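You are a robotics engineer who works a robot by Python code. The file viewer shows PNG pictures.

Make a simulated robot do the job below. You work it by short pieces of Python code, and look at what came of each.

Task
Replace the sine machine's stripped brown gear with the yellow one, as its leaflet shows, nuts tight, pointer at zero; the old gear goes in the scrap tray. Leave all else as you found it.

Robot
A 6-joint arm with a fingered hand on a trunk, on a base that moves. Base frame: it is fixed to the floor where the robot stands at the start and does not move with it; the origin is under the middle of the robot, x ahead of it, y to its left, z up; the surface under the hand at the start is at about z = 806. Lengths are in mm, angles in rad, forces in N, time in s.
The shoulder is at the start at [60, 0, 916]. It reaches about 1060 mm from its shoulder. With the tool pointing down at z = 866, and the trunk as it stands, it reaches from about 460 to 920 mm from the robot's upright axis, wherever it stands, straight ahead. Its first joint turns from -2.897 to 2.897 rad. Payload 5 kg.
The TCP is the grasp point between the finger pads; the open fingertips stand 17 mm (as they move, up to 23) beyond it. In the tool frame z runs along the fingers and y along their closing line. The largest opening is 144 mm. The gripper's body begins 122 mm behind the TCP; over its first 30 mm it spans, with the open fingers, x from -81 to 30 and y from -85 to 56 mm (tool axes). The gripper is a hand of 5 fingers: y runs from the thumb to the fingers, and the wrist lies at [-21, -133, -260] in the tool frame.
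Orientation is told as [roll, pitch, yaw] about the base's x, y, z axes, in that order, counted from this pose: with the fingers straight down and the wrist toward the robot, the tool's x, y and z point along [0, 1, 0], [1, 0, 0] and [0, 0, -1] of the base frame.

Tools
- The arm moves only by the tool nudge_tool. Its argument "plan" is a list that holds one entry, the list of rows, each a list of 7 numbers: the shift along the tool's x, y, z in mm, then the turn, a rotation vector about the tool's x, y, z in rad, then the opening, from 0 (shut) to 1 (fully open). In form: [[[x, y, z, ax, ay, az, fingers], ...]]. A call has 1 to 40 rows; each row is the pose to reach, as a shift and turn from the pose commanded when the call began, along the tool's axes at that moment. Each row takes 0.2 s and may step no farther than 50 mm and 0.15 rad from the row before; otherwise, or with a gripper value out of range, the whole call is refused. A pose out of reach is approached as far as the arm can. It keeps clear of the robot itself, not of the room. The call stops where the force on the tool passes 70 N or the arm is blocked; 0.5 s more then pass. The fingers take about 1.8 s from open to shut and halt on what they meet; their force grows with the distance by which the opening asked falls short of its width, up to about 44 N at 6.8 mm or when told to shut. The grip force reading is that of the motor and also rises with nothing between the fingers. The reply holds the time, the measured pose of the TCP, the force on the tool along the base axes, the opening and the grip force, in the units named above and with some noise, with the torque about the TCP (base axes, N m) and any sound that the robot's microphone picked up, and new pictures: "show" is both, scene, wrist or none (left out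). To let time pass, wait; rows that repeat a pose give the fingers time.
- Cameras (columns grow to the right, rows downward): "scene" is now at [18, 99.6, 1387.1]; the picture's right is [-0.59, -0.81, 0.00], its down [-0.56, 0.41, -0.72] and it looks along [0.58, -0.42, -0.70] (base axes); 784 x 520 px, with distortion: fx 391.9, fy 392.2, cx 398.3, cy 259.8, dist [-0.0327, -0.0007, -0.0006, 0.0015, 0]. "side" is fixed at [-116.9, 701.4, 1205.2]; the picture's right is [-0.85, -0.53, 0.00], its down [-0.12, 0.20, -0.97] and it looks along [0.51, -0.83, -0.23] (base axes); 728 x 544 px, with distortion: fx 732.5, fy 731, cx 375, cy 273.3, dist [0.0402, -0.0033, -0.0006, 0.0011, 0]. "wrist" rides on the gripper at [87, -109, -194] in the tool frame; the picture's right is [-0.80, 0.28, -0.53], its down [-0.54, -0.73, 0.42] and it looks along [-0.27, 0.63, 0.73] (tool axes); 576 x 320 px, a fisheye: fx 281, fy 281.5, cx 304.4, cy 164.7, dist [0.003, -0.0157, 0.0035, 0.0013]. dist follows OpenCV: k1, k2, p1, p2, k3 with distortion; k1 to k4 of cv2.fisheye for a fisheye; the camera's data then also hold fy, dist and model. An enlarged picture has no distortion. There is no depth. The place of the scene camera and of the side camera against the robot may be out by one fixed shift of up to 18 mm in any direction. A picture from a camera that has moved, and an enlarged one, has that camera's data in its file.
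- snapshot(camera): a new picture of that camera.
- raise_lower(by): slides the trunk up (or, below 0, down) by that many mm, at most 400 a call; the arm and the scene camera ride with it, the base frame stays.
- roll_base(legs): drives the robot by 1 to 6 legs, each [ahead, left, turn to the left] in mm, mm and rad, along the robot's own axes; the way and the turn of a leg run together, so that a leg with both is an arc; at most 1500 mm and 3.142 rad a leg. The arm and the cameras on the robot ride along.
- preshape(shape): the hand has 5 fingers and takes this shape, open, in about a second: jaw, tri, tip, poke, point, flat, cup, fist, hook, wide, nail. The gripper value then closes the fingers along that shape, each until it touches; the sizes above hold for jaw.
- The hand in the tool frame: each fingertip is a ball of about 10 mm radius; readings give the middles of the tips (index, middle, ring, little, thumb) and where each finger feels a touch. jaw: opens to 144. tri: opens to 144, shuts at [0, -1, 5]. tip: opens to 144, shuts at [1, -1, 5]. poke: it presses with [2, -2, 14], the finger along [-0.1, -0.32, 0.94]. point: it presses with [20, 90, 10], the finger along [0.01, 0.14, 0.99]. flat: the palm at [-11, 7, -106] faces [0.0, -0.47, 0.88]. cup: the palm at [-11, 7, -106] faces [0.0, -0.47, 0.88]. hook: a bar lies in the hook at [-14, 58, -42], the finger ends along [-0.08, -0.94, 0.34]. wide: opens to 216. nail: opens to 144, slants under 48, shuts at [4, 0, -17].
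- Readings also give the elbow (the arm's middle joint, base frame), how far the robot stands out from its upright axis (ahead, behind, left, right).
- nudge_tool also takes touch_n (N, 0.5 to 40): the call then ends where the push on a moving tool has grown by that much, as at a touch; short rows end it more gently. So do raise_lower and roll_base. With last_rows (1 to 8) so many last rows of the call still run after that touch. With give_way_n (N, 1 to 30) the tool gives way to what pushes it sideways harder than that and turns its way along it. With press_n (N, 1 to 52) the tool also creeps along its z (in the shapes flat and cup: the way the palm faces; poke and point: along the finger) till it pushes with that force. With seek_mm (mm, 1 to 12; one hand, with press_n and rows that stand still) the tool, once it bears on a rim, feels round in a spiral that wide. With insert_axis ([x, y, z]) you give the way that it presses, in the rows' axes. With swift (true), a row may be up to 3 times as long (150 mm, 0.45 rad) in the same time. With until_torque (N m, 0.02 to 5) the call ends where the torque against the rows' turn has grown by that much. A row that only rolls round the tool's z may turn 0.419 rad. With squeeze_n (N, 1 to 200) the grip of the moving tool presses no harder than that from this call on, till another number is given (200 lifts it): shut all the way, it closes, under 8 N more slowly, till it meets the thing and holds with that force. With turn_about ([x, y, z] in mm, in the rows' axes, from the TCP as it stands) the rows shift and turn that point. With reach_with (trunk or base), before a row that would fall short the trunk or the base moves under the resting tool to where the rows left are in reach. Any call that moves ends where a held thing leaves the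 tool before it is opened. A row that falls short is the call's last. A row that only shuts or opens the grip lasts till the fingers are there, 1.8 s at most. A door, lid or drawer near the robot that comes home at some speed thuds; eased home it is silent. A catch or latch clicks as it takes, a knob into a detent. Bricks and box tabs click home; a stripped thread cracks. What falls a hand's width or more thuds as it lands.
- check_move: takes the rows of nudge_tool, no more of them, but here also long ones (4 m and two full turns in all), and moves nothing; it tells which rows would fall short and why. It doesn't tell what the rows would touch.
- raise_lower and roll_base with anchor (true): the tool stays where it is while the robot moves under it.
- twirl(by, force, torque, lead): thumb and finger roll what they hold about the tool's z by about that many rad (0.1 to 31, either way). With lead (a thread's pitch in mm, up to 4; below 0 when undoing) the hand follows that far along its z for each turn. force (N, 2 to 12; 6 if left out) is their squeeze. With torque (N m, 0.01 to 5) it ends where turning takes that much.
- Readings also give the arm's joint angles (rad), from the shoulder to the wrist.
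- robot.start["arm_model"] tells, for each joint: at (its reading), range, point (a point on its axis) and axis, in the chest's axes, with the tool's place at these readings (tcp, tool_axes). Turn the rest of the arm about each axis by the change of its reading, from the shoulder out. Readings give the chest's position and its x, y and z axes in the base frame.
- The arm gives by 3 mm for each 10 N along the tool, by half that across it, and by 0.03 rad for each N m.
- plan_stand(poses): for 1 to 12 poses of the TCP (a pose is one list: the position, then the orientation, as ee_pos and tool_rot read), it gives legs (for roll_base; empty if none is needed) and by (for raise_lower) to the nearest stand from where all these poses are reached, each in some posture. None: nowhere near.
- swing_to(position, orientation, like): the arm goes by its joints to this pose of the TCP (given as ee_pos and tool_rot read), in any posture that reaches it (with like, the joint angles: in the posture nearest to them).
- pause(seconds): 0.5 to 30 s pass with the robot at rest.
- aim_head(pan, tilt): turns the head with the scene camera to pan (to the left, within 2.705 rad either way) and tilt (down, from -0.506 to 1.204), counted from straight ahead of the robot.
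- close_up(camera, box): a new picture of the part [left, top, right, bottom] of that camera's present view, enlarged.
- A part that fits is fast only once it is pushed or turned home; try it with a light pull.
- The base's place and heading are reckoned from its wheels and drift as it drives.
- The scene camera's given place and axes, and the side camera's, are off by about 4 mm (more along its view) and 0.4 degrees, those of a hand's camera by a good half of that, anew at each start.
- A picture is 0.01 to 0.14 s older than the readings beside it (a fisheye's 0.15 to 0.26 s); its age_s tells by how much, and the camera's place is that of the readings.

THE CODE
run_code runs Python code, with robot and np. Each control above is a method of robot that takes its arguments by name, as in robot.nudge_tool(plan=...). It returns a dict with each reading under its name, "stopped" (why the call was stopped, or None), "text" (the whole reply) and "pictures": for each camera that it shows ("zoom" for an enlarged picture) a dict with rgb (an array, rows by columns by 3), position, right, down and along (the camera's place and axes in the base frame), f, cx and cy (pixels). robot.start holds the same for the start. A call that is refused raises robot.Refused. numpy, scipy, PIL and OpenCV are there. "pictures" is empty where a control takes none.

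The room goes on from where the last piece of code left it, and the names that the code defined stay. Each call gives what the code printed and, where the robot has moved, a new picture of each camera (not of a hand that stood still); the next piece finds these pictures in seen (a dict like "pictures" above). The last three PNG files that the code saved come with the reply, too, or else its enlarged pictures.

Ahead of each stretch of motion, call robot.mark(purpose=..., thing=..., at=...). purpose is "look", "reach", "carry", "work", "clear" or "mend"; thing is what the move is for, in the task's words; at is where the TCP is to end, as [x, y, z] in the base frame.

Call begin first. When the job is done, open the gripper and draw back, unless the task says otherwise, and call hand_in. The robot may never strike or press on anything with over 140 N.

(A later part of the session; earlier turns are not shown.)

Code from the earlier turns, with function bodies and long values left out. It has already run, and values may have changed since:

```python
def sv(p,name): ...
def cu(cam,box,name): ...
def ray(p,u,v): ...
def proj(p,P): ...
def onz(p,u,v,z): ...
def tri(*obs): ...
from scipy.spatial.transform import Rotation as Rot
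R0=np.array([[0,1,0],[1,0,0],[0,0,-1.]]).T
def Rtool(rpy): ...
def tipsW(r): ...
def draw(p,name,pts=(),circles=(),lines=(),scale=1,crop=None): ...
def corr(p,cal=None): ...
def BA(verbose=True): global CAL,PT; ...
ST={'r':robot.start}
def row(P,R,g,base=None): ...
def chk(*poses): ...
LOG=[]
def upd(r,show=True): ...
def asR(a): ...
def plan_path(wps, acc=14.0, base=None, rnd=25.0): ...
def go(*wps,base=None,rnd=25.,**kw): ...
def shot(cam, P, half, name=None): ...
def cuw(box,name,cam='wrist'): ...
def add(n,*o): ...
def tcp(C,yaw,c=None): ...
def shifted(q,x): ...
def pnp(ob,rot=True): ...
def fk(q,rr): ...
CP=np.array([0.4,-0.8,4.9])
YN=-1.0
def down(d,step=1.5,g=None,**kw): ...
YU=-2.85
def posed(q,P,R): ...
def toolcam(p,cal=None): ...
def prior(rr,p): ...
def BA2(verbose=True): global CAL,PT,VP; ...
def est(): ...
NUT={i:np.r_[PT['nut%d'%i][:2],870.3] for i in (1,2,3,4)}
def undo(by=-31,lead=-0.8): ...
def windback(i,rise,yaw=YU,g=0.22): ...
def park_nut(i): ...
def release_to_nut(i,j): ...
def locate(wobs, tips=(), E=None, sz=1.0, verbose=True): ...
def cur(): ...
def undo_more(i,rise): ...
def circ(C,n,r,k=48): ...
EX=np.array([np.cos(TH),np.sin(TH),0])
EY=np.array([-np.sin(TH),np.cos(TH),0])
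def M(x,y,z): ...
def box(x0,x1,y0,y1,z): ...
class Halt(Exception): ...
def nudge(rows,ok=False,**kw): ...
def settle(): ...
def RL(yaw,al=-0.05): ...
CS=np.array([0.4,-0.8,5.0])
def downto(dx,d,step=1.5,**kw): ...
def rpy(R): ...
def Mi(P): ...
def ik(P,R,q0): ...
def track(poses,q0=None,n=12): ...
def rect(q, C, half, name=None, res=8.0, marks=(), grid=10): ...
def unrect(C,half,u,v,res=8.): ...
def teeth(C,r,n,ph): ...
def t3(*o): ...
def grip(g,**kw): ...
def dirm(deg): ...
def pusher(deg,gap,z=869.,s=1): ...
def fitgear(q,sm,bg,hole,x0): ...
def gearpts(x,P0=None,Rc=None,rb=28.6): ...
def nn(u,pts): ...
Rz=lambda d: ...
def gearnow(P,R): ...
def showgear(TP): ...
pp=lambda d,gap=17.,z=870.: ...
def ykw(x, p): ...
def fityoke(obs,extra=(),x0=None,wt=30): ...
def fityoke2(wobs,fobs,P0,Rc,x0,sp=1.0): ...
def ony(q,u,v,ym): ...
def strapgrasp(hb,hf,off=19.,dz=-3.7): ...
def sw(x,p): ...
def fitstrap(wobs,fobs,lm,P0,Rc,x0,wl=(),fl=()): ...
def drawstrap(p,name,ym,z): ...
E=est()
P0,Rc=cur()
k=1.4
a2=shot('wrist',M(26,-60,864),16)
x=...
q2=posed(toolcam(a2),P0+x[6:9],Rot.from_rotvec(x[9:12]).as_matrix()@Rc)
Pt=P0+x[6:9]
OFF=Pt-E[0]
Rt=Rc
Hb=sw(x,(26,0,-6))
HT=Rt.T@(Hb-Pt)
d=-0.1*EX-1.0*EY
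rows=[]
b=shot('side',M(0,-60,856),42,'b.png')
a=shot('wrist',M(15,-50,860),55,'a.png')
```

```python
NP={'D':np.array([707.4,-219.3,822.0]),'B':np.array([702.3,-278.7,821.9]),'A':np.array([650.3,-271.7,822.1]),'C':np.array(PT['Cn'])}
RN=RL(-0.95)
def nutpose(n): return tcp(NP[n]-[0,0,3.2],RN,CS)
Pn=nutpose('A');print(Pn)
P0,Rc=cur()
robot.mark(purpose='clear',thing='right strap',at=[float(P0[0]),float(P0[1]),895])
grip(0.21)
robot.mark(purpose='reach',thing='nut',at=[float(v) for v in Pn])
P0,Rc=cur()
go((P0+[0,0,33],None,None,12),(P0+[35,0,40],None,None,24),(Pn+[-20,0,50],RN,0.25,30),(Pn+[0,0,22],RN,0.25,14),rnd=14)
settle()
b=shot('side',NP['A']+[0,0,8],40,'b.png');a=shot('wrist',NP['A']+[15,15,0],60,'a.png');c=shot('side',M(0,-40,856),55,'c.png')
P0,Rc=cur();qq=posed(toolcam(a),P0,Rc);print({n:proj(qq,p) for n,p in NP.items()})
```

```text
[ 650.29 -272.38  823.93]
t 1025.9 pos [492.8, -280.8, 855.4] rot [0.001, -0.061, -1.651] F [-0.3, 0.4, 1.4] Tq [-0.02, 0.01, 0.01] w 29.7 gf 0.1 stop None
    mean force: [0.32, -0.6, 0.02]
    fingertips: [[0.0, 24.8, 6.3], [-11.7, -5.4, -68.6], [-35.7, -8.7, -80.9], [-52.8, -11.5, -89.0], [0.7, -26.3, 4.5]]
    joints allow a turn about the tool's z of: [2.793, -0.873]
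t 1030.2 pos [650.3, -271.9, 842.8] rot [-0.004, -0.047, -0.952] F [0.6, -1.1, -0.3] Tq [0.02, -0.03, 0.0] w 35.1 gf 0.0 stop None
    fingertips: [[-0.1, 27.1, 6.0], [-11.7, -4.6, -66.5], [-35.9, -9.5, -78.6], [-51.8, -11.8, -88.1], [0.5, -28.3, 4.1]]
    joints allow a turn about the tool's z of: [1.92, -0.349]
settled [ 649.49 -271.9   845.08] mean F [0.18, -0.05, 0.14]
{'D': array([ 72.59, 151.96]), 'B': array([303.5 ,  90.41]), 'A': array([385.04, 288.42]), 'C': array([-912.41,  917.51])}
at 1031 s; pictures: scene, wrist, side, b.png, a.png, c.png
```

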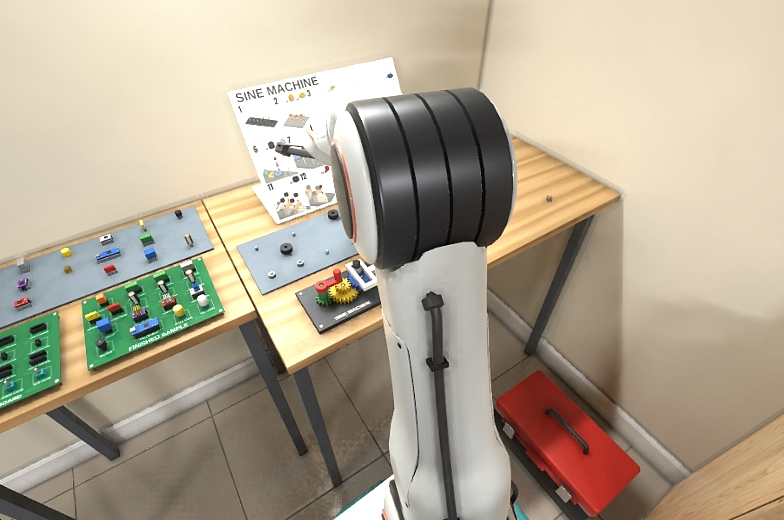

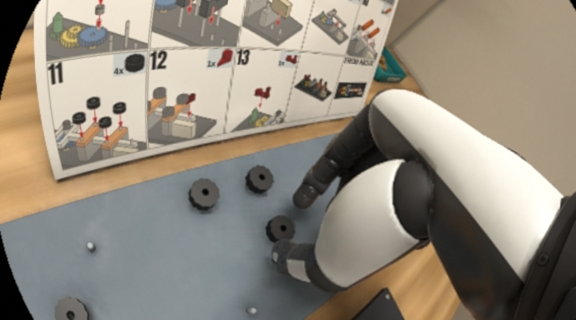

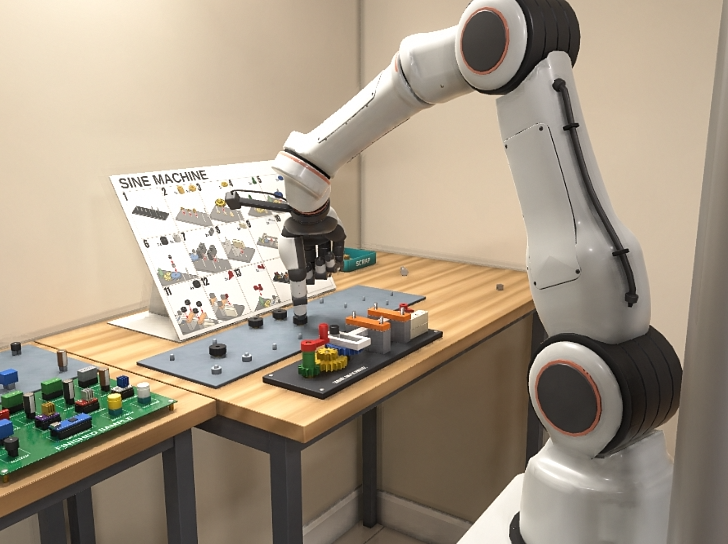

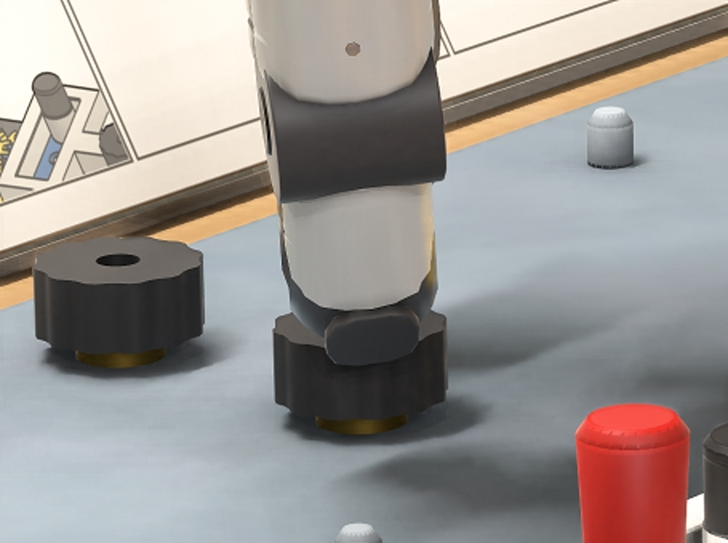

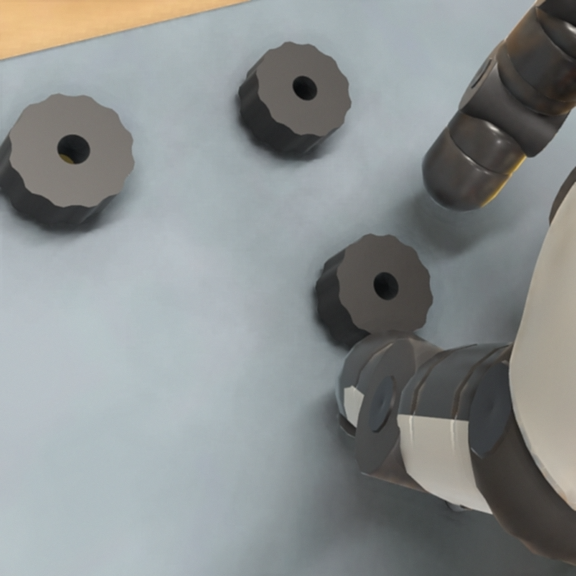

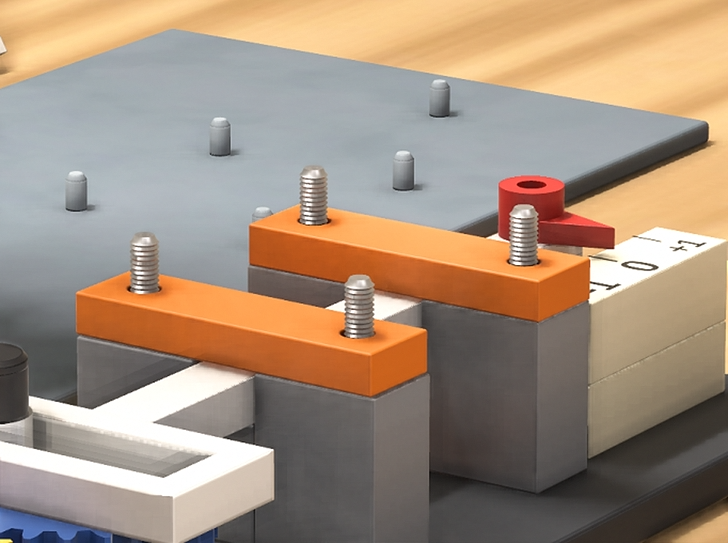

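```python
def picknut(n,lm):
    global OFF
    E=est();P0,Rc=cur();TP=locate(lm,(),(P0,Rc));OFF=TP[0]-E[0]
    Pn=nutpose(n)
    go((Pn+[0,0,5],RN,None,7))
    P0,Rc=cur();print(P0)
    downto((Pn-P0)[:2]*0.7,P0[2]-Pn[2]+0.6,1.5,touch_n=2.0)
    r=grip(0.0,squeeze_n=16)
    return r
r=picknut('A',[(NP['A'],a,385.5,285.5),(NP['B'],a,304.5,87.5),(NP['D'],a,73,149)])
assert 19<r['width']<28
def hoverpose(i): return tcp(np.r_[PT['stud%d'%i][:2],872.5+15-3.2],RN,CS)
robot.mark(purpose='carry',thing='nut',at=[float(v) for v in hoverpose(4)-[0,0,11]])
P0,Rc=cur()
go((P0+[0,0,8],None,None,3),(P0+[-4,0,32],None,None,10))
settle();upd(ST['r'])
P0,Rc=cur()
b=shot('side',P0+[0,0,-8],30,'b.png');a=shot('wrist',P0+[0,0,-5],35,'a.png')
```

```text
shift [-0.52  0.34 -0.25] [ 0.09  0.05 -0.01] res [ 0.02  0.03 -0.33  0.18  0.22 -0.12]
t 1031.6 pos [652.7, -272.1, 827.6] rot [-0.002, -0.052, -0.951] F [0.0, 1.1, -0.5] Tq [0.02, 0.01, -0.01] w 35.1 gf 0.0 stop None
    fingertips: [[-0.1, 27.1, 6.0], [-11.7, -4.6, -66.5], [-35.9, -9.5, -78.6], [-51.8, -11.8, -88.1], [0.5, -28.3, 4.1]]
    joints allow a turn about the tool's z of: [1.92, -0.349]
[ 650.99 -271.98  829.29]
t 1032.9 pos [651.9, -273.3, 825.5] rot [-0.002, -0.052, -0.949] F [0.6, -0.5, 0.3] Tq [0.01, 0.02, 0.03] w 35.1 gf 0.0 stop stopped in row 4: the force on the tool changed by as much as was asked; the commanded pose now lies on the row's line, as far along as the tool got
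    fingertips: [[-0.1, 27.1, 6.0], [-11.7, -4.6, -66.5], [-35.9, -9.5, -78.6], [-51.8, -11.8, -88.1], [0.3, -28.3, 4.0]]
    touch: [-, -, -, -, [4.1, -32.7, 17.3]]
    joints allow a turn about the tool's z of: [1.92, -0.349]
    stopped in row 4: the force on the tool changed by as much as was asked; the commanded pose now lies on the row's line, as far along as the tool got
t 1034.4 pos [651.5, -273.2, 825.5] rot [-0.002, -0.052, -0.949] F [-0.4, 0.6, 0.3] Tq [0.01, 0.0, -0.01] w 20.9 gf 15.6 stop None
    mean force: [-0.09, -0.01, 0.35]
    fingertips: [[2.5, 18.8, 6.0], [-13.1, -6.0, -76.7], [-34.4, -9.4, -86.7], [-51.1, -8.2, -95.6], [-1.0, -22.4, 4.0]]
    touch: [[1.4, 11.4, 5.2], -, -, -, [0.1, -14.1, 4.0]]
    joints allow a turn about the tool's z of: [1.92, -0.349]
t 1036.1 pos [648.5, -273.1, 858.5] rot [-0.002, -0.054, -0.949] F [0.9, -0.3, -0.7] Tq [-0.03, 0.0, -0.03] w 20.9 gf 15.4 stop None
    fingertips: [[0.2, 17.8, 6.6], [-12.4, -3.2, -83.4], [-36.4, -5.2, -93.0], [-52.2, -8.1, -99.7], [0.9, -22.3, 4.1]]
    touch: [[1.9, 11.6, 4.6], -, -, -, [1.0, -14.1, 4.1]]
    joints allow a turn about the tool's z of: [1.745, -0.349]
settled [ 646.71 -272.66  859.33] mean F [-0.06, -0.07, -0.21]
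t 1036.6 pos [648.4, -273.1, 858.3] rot [-0.001, -0.052, -0.951] F [0.3, -0.5, 0.6] Tq [0.01, 0.01, 0.01] w 20.9 gf 15.5 stop None
    mean force: [-0.06, -0.07, -0.21]
    fingertips: [[0.2, 17.8, 6.6], [-12.4, -3.2, -83.4], [-36.4, -5.2, -93.0], [-52.2, -8.1, -99.7], [0.9, -22.3, 4.1]]
    touch: [[1.8, 10.9, 4.5], -, -, -, [1.4, -14.9, 4.3]]
at 1037 s; pictures: scene, wrist, side, b.png, a.png
```

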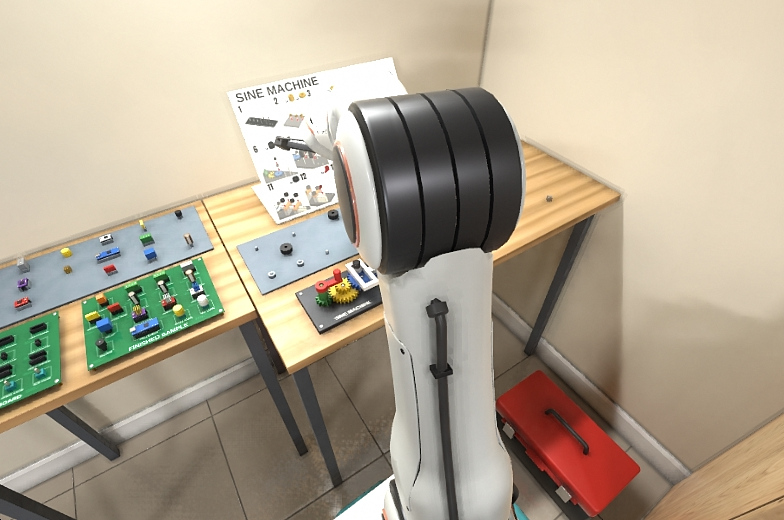

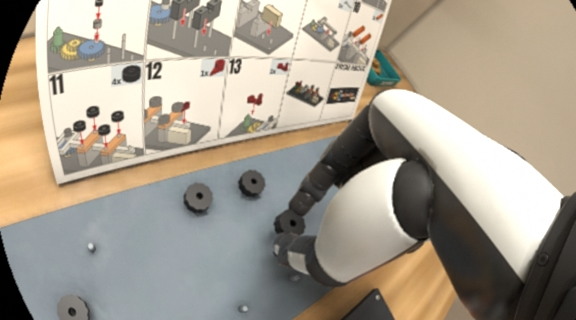

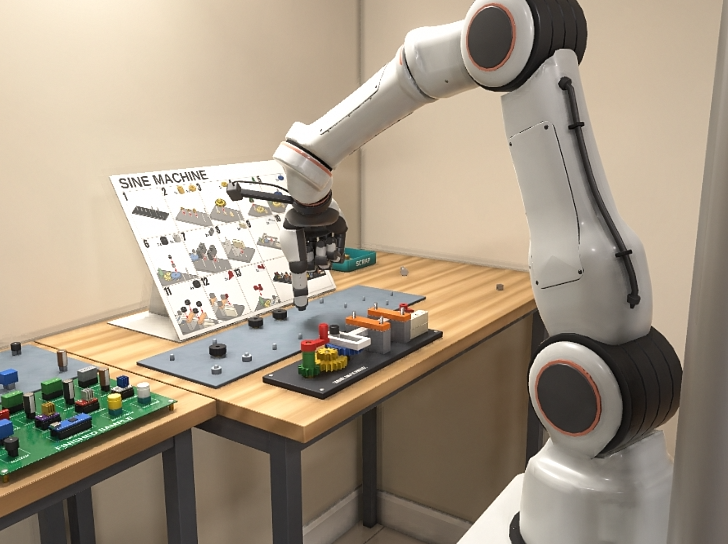

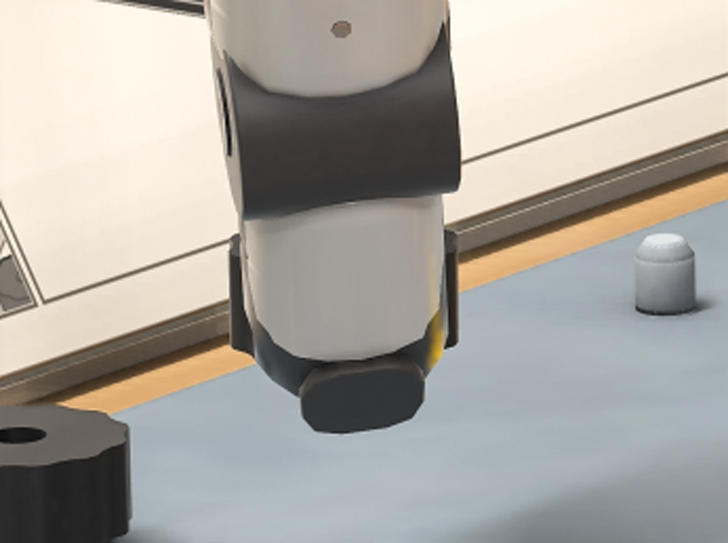

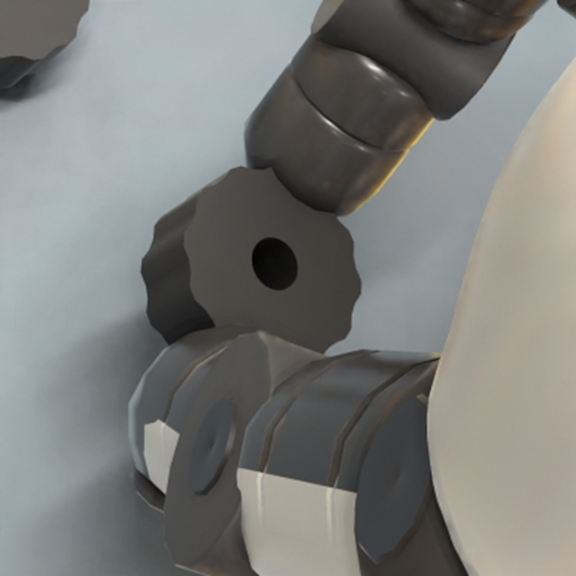

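```python
def nut_in_tool(pic,u,v,y=-1.5):
    o,d=ray(posed(toolcam(pic),np.zeros(3),np.eye(3)),u,v);return o+(y-o[1])/d[1]*d
NT=nut_in_tool(a,274.5,263.5);print(NT)
def carrynut(i,NT):
    Ph=tcp(np.r_[PT['stud%d'%i][:2],887.5],RN,NT)
    P0,Rc=cur();u=(P0-Ph)*[1,1,0];u/=np.linalg.norm(u)
    go((P0-35*u+[0,0,900-P0[2]],None,None,16),(Ph+25*u+[0,0,16],RN,None,24),(Ph+[0,0,10],RN,None,12),(Ph,RN,None,6),rnd=12)
    settle();upd(ST['r'])
carrynut(4,NT)
S=PT['stud4']
b=shot('side',S+[0,0,4],30,'b.png');a=shot('wrist',S+[0,0,4],55,'a.png');c=shot('scene',S+[0,0,4],30,'c.png')
P0,Rc=cur();qq=posed(toolcam(a),P0,Rc);print([(k,proj(qq,PT[k])) for k in ('stud1','stud2','stud3','stud4')],proj(qq,P0+Rc@NT))
```

```text
[ 1.99 -1.5   2.66]
t 1039.4 pos [498.6, -282.5, 889.5] rot [0.0, -0.048, -0.949] F [-0.4, 0.2, 0.4] Tq [0.03, 0.01, 0.0] w 20.9 gf 15.3 stop None
    fingertips: [[0.2, 17.8, 6.6], [-12.4, -3.2, -83.4], [-36.4, -5.2, -93.0], [-52.2, -8.1, -99.7], [0.9, -22.3, 4.1]]
    touch: [[2.2, 11.2, 5.0], -, -, -, [0.8, -13.6, 3.6]]
    joints allow a turn about the tool's z of: [3.491, -0.175]
settled [ 497.06 -282.5   890.51] mean F [-0.09, 0.18, -0.3]
t 1039.9 pos [498.6, -282.4, 889.7] rot [0.0, -0.048, -0.949] F [-0.1, 0.6, 0.4] Tq [0.0, 0.01, -0.02] w 20.9 gf 16.1 stop None
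    mean force: [-0.09, 0.18, -0.3]
    fingertips: [[0.2, 17.8, 6.6], [-12.4, -3.2, -83.4], [-36.4, -5.2, -93.0], [-52.2, -8.1, -99.7], [0.9, -22.3, 4.1]]
    touch: [[2.2, 11.2, 5.3], -, -, -, [0.7, -13.6, 3.8]]
[('stud1', array([155.26, 688.64])), ('stud2', array([ 26.32, 397.65])), ('stud3', array([403.81, 502.98])), ('stud4', array([285.57, 268.03]))] [337.36 248.51]
at 1040 s; pictures: scene, wrist, side, b.png, a.png, c.png
```

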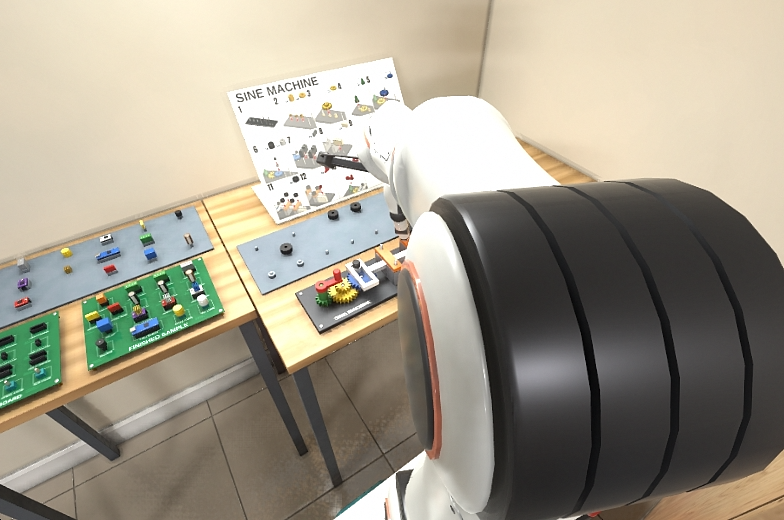

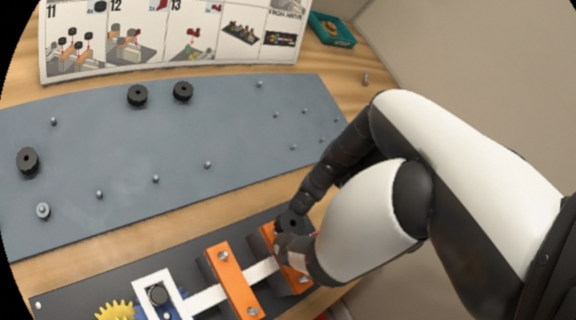

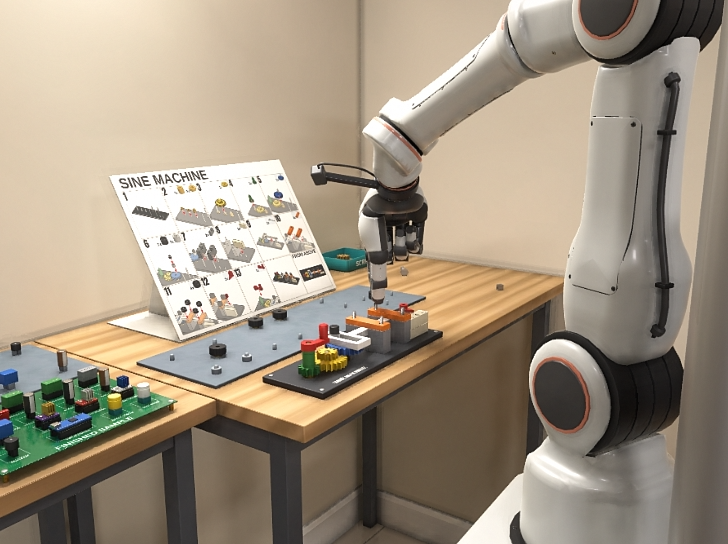

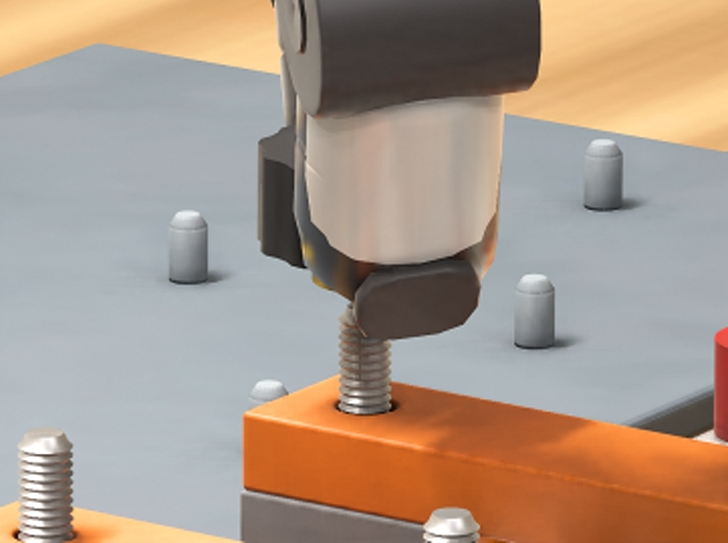

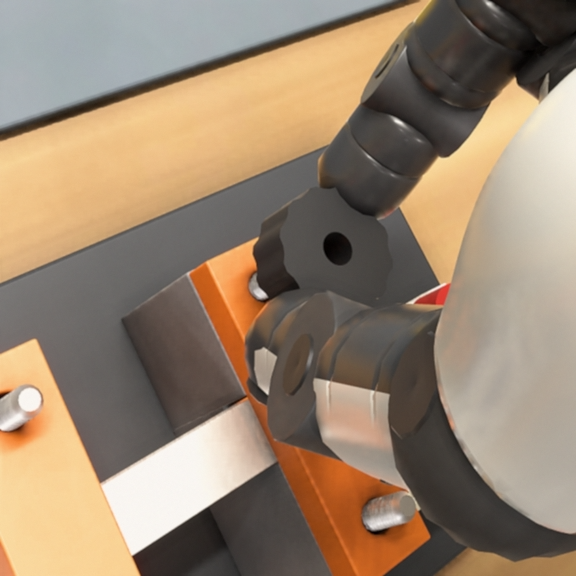

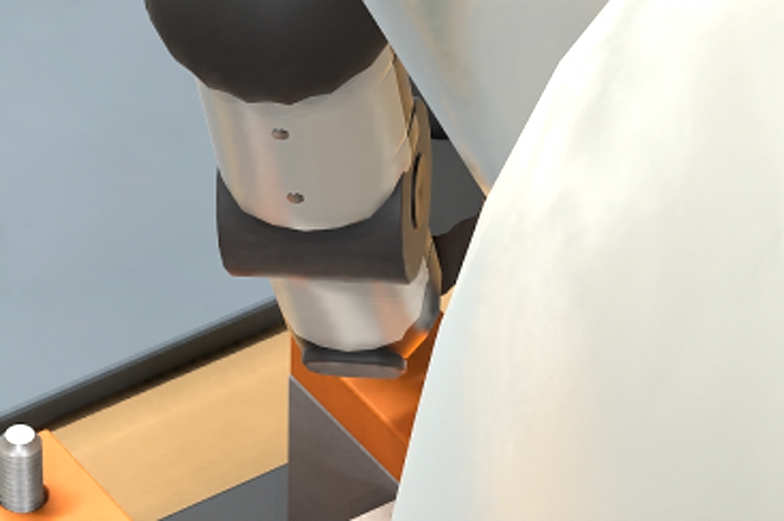

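```python
def drawnut(C,pics):
    for q,name in pics:
        draw(q,name,circles=[(C,13),(C-[0,0,11],13),(C,3.2),(S,1.8,(255,0,255))],scale=1.4)
E=est();TP=locate([('stud2',a,30,399),('stud3',a,406,504)],(),(P0,Rc))
NT=nut_in_tool(a,337.5,248);Cn=TP[0]+TP[1]@NT;print(NT,Cn,Cn-S)
drawnut(Cn,[(corr(b),'b.png'),(posed(toolcam(a),*TP),'a.png')])
```

```text
shift [0.49 0.49 0.14] [-0.03  0.06  0.01] res [-0.15 -0.02  0.17 -0.01]
[ 2.08 -1.5   2.45] [ 498.43 -279.68  888.13] [-1.44  0.58 19.23]
at 1040 s; pictures: b.png, a.png
```

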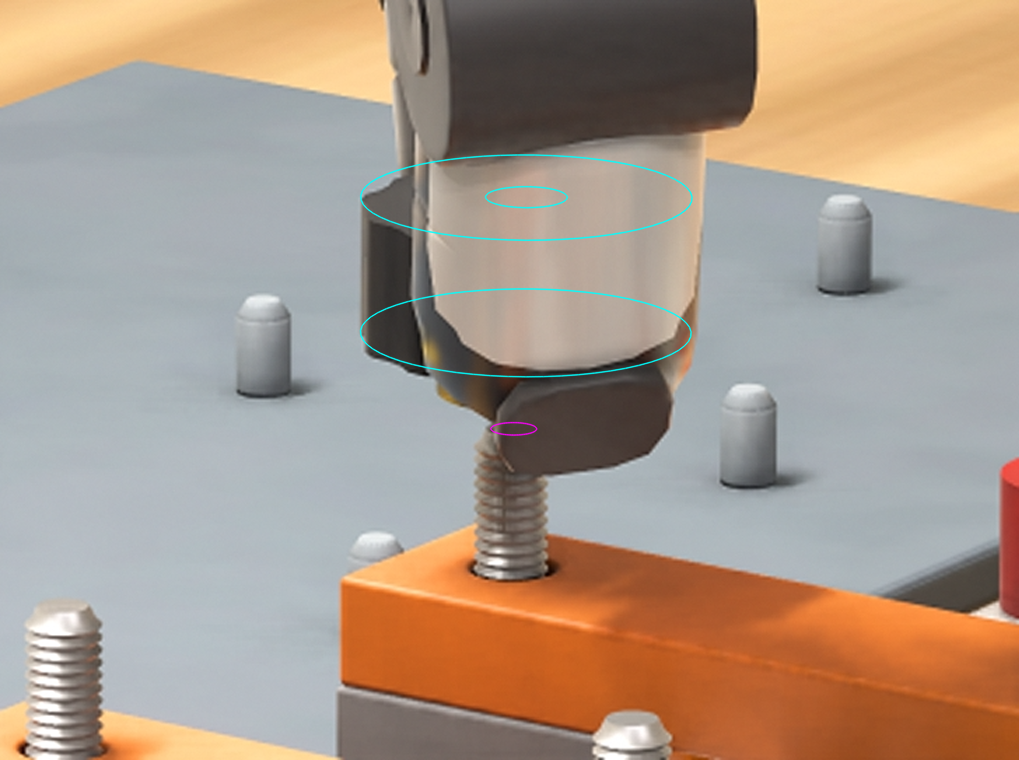

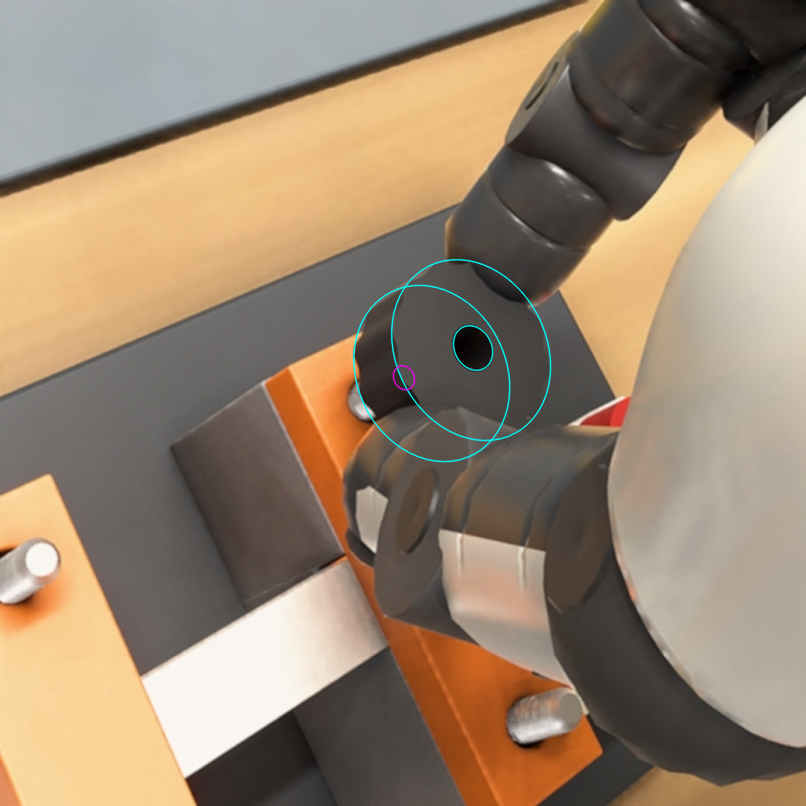

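```python
OFF=TP[0]-E[0]
NT=nut_in_tool(a,337.5,248,-1.25);Cn=TP[0]+TP[1]@NT;d=(S-Cn)[:2];print(NT,d)
P0,Rc=TP
zs=[0.5,1.5,2.6,3.8,5,6.2,7.4,8.6,9.8,11,12.2,13.4]
r=nudge([row(P0+np.r_[d*min(1,(i+1)/2),-z],Rc,ST['g'],(P0,Rc)) for i,z in enumerate(zs)],touch_n=3)
settle()
b=shot('side',S+[0,0,0],30,'b.png');a=shot('wrist',S+[0,0,4],55,'a.png')
P0,Rc=cur();Cn=P0+Rc@NT;print(Cn-S)
drawnut(Cn,[(corr(b),'b.png'),(posed(toolcam(a),P0,Rc),'a.png')])
```

```text
[ 1.89 -1.25  2.91] [ 1.44 -0.25]
t 1042.9 pos [500.2, -283.8, 878.7] rot [0.0, -0.048, -0.949] F [-1.4, 1.8, 1.5] Tq [0.02, 0.0, 0.03] w 20.9 gf 16.1 stop stopped in row 12: the force on the tool changed by as much as was asked; the commanded pose now lies on the row's line, as far along as the tool got
    fingertips: [[2.0, 18.2, 4.9], [-12.4, -3.2, -83.4], [-36.4, -5.2, -93.0], [-52.2, -8.1, -99.7], [1.4, -22.6, 4.2]]
    touch: [[2.2, 10.3, 5.3], -, -, -, [0.7, -13.5, 4.1]]
    joints allow a turn about the tool's z of: [3.491, -0.175]
    stopped in row 12: the force on the tool changed by as much as was asked; the commanded pose now lies on the row's line, as far along as the tool got
settled [ 499.72 -282.98  880.03] mean F [-1.47, 1.61, 2.11]
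[ 0.73 -0.72  8.16]
at 1043 s; pictures: scene, wrist, side, b.png, a.png
```

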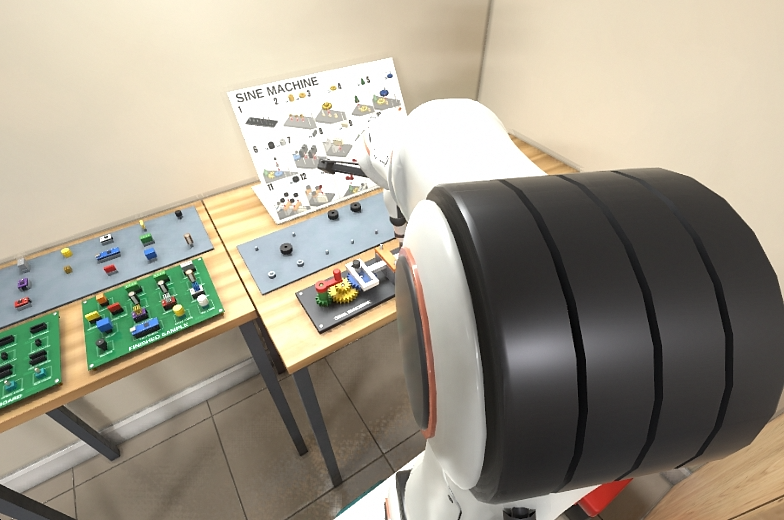

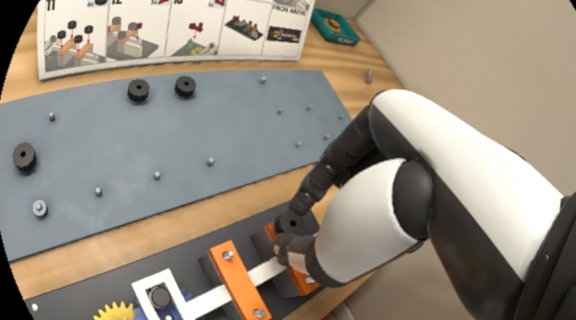

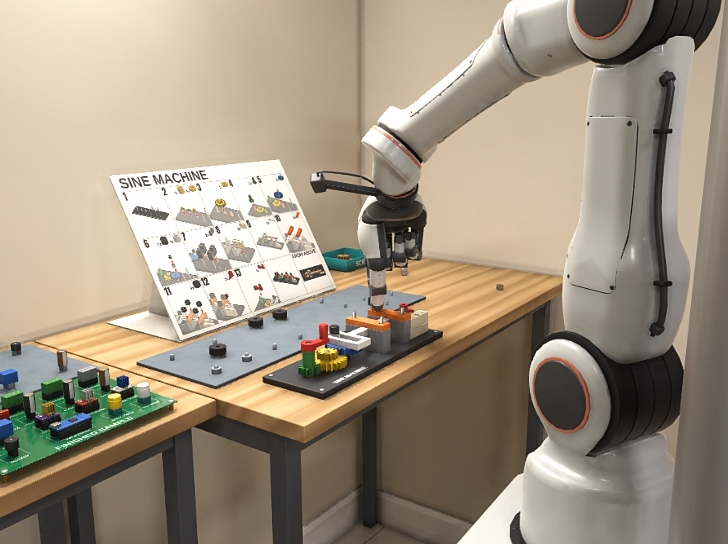

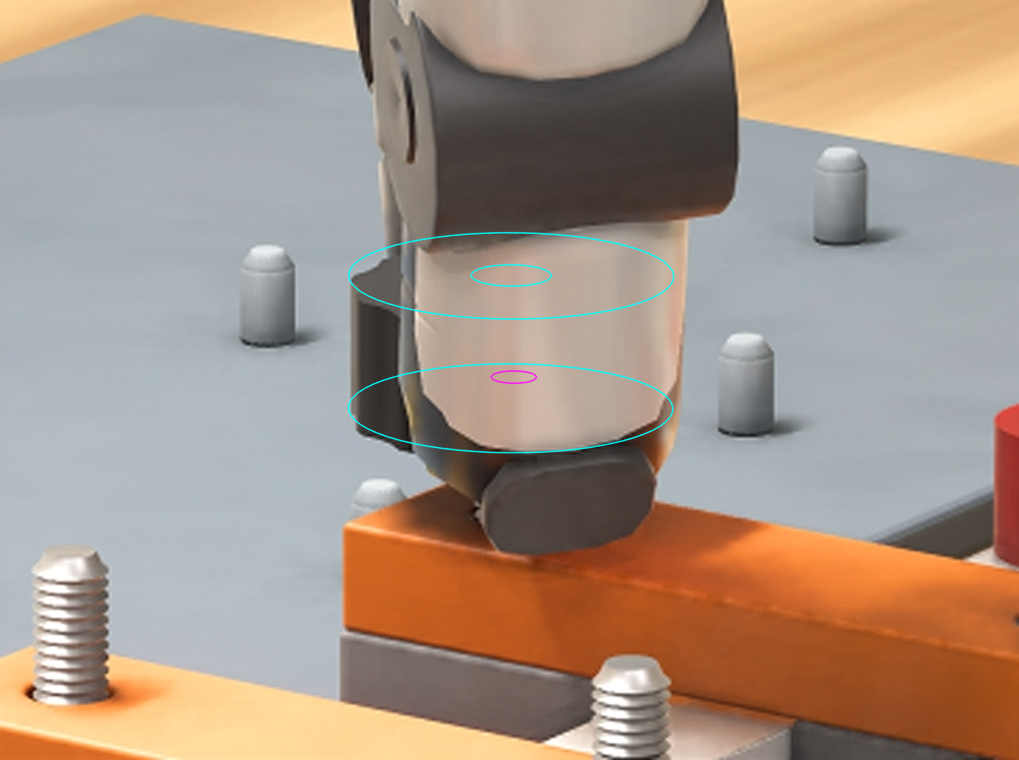

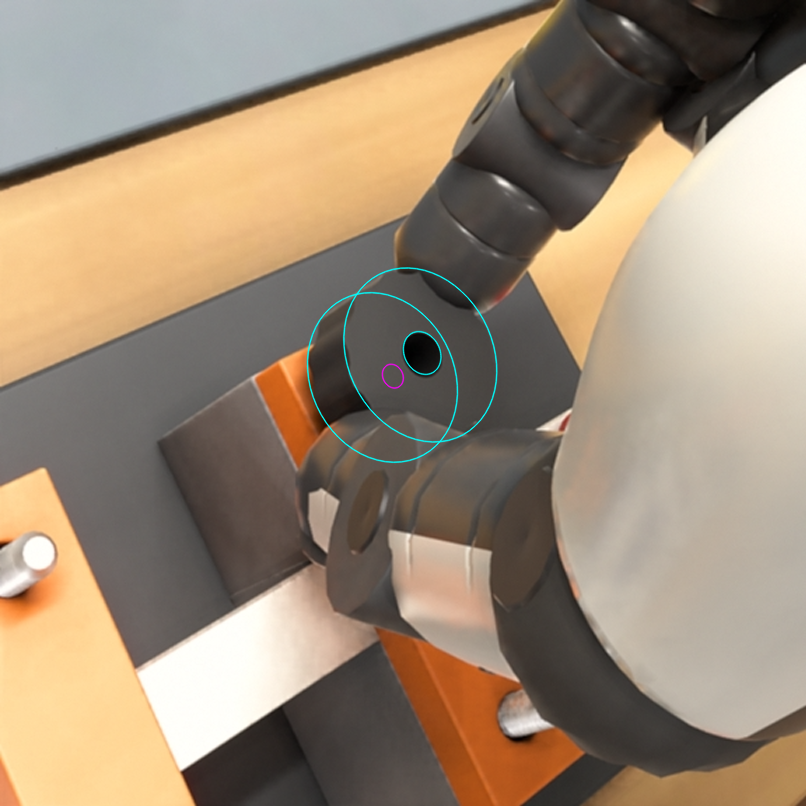

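```python
def yawof(R): return Rot.from_matrix(R@R0.T).as_euler('xyz')[2]
def unwrap_yaw(y): return y-2*np.pi if y>0.5 else y
def prof(total,step=0.14):
    n=int(np.ceil(abs(total)/step))+2
    v=np.ones(n);v[0]=v[-1]=0.3;v[1]=v[-2]=0.7
    return np.cumsum(v)/v.sum()
def turnrows(C,c,y0,y1,base,g,dz=0.,step=0.14,blend=3):
    # the tool point c stays on the upright line through C; the start offset is blended out
    P0,Rc=base;Rs=RL(y0);eP=P0-tcp(C,Rs,c);eR=Rot.from_matrix(Rc@Rs.T).as_rotvec();rows=[]
    for k,f in enumerate(prof(y1-y0,step)):
        w=max(0,1-(k+1)/blend);R=Rot.from_rotvec(eR*w).as_matrix()@RL(y0+(y1-y0)*f)
        rows.append(row(tcp(C+[0,0,dz*f],R,c)+eP*w,R,g,base))
    return rows
P0,Rc=cur();y0=unwrap_yaw(yawof(Rc))
C=np.r_[S[:2],(P0+Rc@NT)[2]]
rows=turnrows(C,NT,y0,-3.6,(P0,Rc),ST['g'],dz=-0.4)
print(len(rows),robot.check_move(plan=[rows])['text'])
robot.mark(purpose='work',thing='nut',at=[float(v) for v in C])
r=nudge(rows,press_n=3,until_torque=0.15)
settle();upd(ST['r'])
b=shot('side',S+[0,0,0],30,'b.png');a=shot('wrist',S+[0,0,4],55,'a.png')
P0,Rc=cur();Cn=P0+Rc@NT;print(Cn-S,ST['r']['joint angles'])
drawnut(np.r_[S[:2],876.6],[(corr(b),'b.png'),(posed(toolcam(a),P0,Rc),'a.png')])
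```

```text
21 every row is in reach
fingertips at the last pose, as now bent (base frame): [[484.0, -272.0, 873.0], [513.0, -271.0, 961.0], [527.0, -251.0, 969.0], [536.0, -238.0, 976.0], [522.0, -290.0, 872.0]]
t 1047.9 pos [501.4, -279.7, 876.8] rot [0.004, -0.038, 2.742] F [1.1, -0.4, 6.4] Tq [0.01, -0.02, 0.0] w 20.6 gf 16.0 stop None
    fingertips: [[1.2, 18.7, 4.6], [-12.4, -3.2, -83.4], [-36.4, -5.2, -93.0], [-52.2, -8.1, -99.7], [2.9, -22.7, 3.9]]
    touch: [[1.0, 10.8, 5.3], -, -, -, [0.9, -13.9, 3.5]]
    out of reach, approached as far as the arm can: row 20 (row 20: joint 5 at its end (1 is at the shoulder); short by 0.0 mm and 0.017 rad)
    joints allow a turn about the tool's z of: [0.0, -2.967]
settled [ 500.58 -278.09  878.09] mean F [1.77, 0.69, 5.84]
t 1048.4 pos [501.4, -279.8, 876.7] rot [0.003, -0.038, 2.742] F [2.7, 0.1, 5.5] Tq [-0.02, 0.03, 0.03] w 20.6 gf 16.0 stop None
    mean force: [1.77, 0.69, 5.84]
    fingertips: [[1.2, 18.7, 4.6], [-12.4, -3.2, -83.4], [-36.4, -5.2, -93.0], [-52.2, -8.1, -99.7], [2.9, -22.7, 3.9]]
    touch: [[1.4, 11.4, 4.8], -, -, -, [0.9, -13.3, 4.0]]
[ 1.02 -0.02  6.24] [0.489, 0.661, 0.0, 1.1, -1.368, 2.868, 1.738]
at 1048 s; pictures: scene, wrist, side, b.png, a.png
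```

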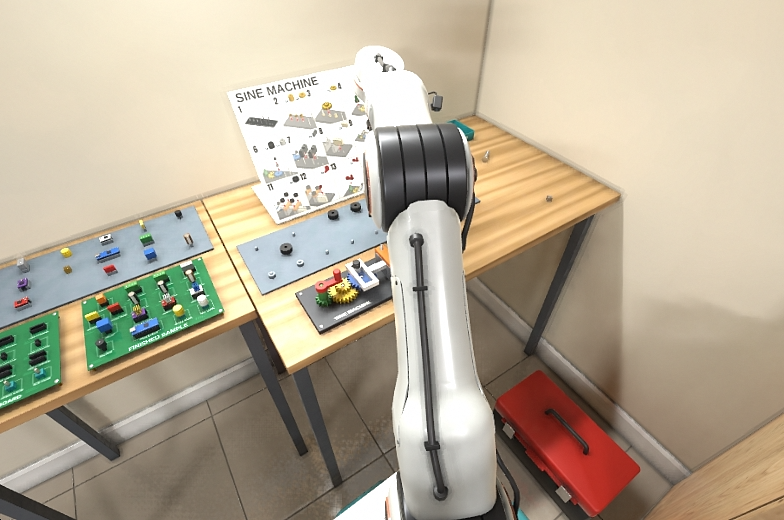

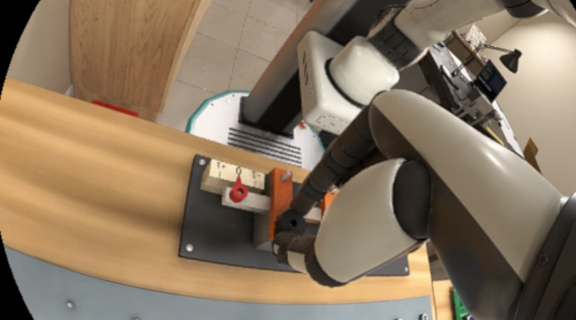

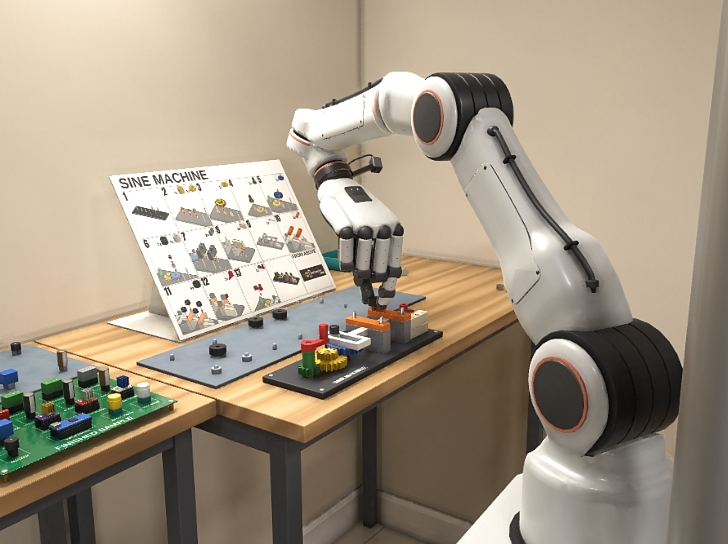

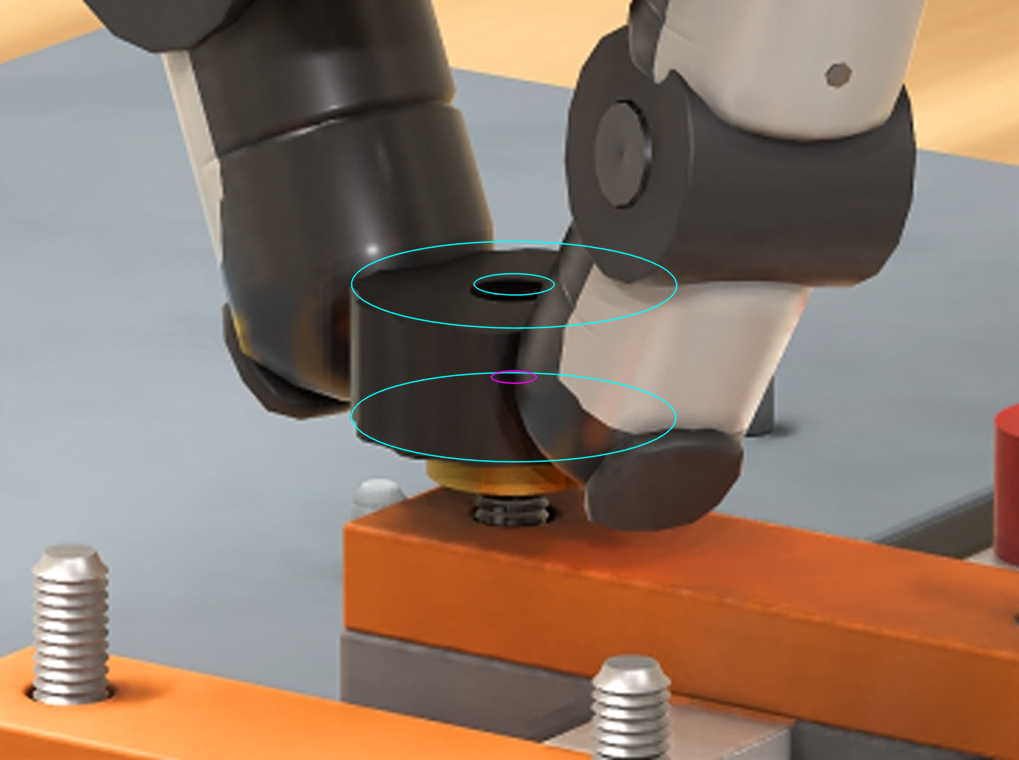

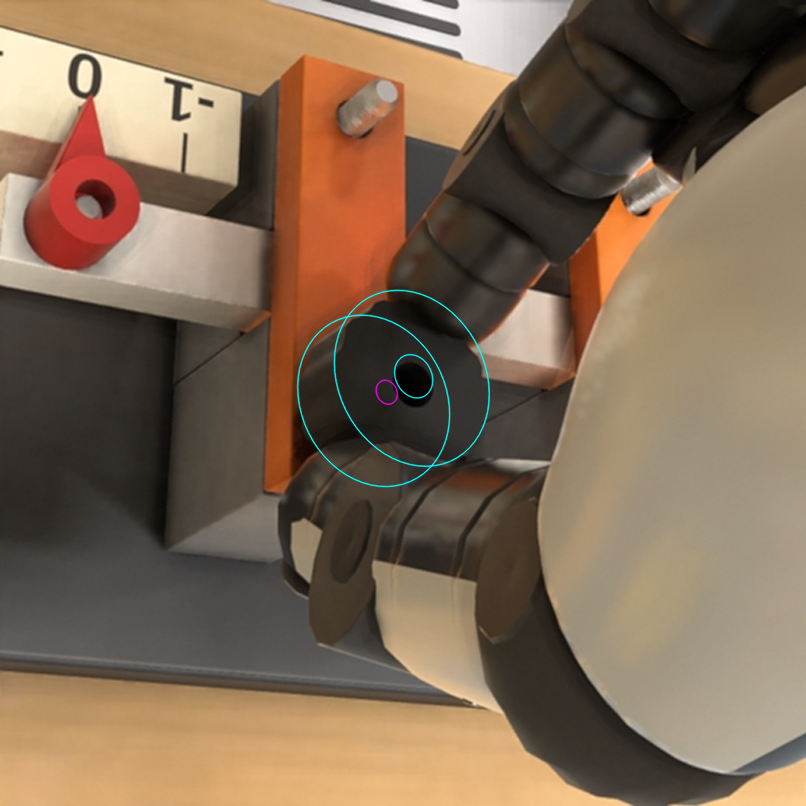

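```python
CG=np.array([0.7,-1.1,5.0])
SK={}
def nomin(C,y,c): return tcp(C,RL(y),c),RL(y)
def rewind(ya,zb,g=0.22,dxy=(0,0)):
    # open, turn back to ya, pinch centre to height zb; SK holds the commanded centre and yaw
    C,y=SK['C'],SK['y'];base=nomin(C,y,CG);C1=np.r_[C[:2]+dxy,zb]
    rows=[[0,0,0,0,0,0,g]]
    for f in prof(ya-y,0.145):
        R=RL(y+(ya-y)*f);rows.append(row(tcp(C+(C1-C)*min(1,2*f),R,CG),R,g,base))
    r=nudge(rows);SK.update(C=C1,y=ya);return r
def turn(yb,sq=9,tq=0.12,step=0.14):
    C,y=SK['C'],SK['y'];base=nomin(C,y,CG);dz=(yb-y)/2/np.pi
    r=grip(0.0,squeeze_n=sq)
    rows=[]
    for f in prof(yb-y,step):
        R=RL(y+(yb-y)*f);rows.append(row(tcp(C+[0,0,dz*f],R,CG),R,0.0,base))
    r=nudge(rows,until_torque=tq);SK.update(C=C+[0,0,dz],y=yb);return r
_upd=upd
def upd(r,show=True):
    ST['r']=r;LOG.append(r)
    if show:
        print('t',r.get('clock'),'pos',r['ee_pos'],'rot',r['tool_rot'],'F',r.get('contact_force'),'Tq',r.get('wrist_torque'),'w',r.get('width'),'gf',r.get('gripper_force'),'stop',r['stopped'])
        for l in r['text'].split('\n'):
            if not l.startswith(('clock','ee_pos','tool_rot','contact_force','wrist_torque','width','gripper_force','shape','joint angles','elbow','trunk travel','robot x','stands out','chest','head pan','fingertips','joints allow','stopped')): print('   ',l)
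    return r
Rnow=RL(-3.55);Pnow=tcp(C,Rnow,NT);Pnow[2]=876.5
SK.update(C=Pnow+Rnow@CG,y=-3.55);print(SK)
rewind(-0.85,871.4,dxy=S[:2]-SK['C'][:2])
settle()
b=shot('side',S+[0,0,0],30,'b.png');a=shot('wrist',S+[0,0,4],55,'a.png')
P0,Rc=cur();print(P0+Rc@CG-S,rpy(Rc))
drawnut(np.r_[S[:2],876.3],[(corr(b),'b.png'),(posed(toolcam(a),P0,Rc),'a.png')])
```

```text
{'C': array([ 500.12, -279.07,  871.45]), 'y': -3.55}
t 1055.0 pos [501.7, -282.5, 876.6] rot [0.004, -0.052, -0.837] F [0.2, 0.3, -0.2] Tq [0.04, 0.01, -0.03] w 31.2 gf 0.0 stop None
settled [ 501.01 -281.28  878.58] mean F [-0.14, 0.4, 0.25]
[1.11 0.07 4.63] [ 0.   -0.05 -0.84]
at 1056 s; pictures: scene, wrist, side, b.png, a.png
```

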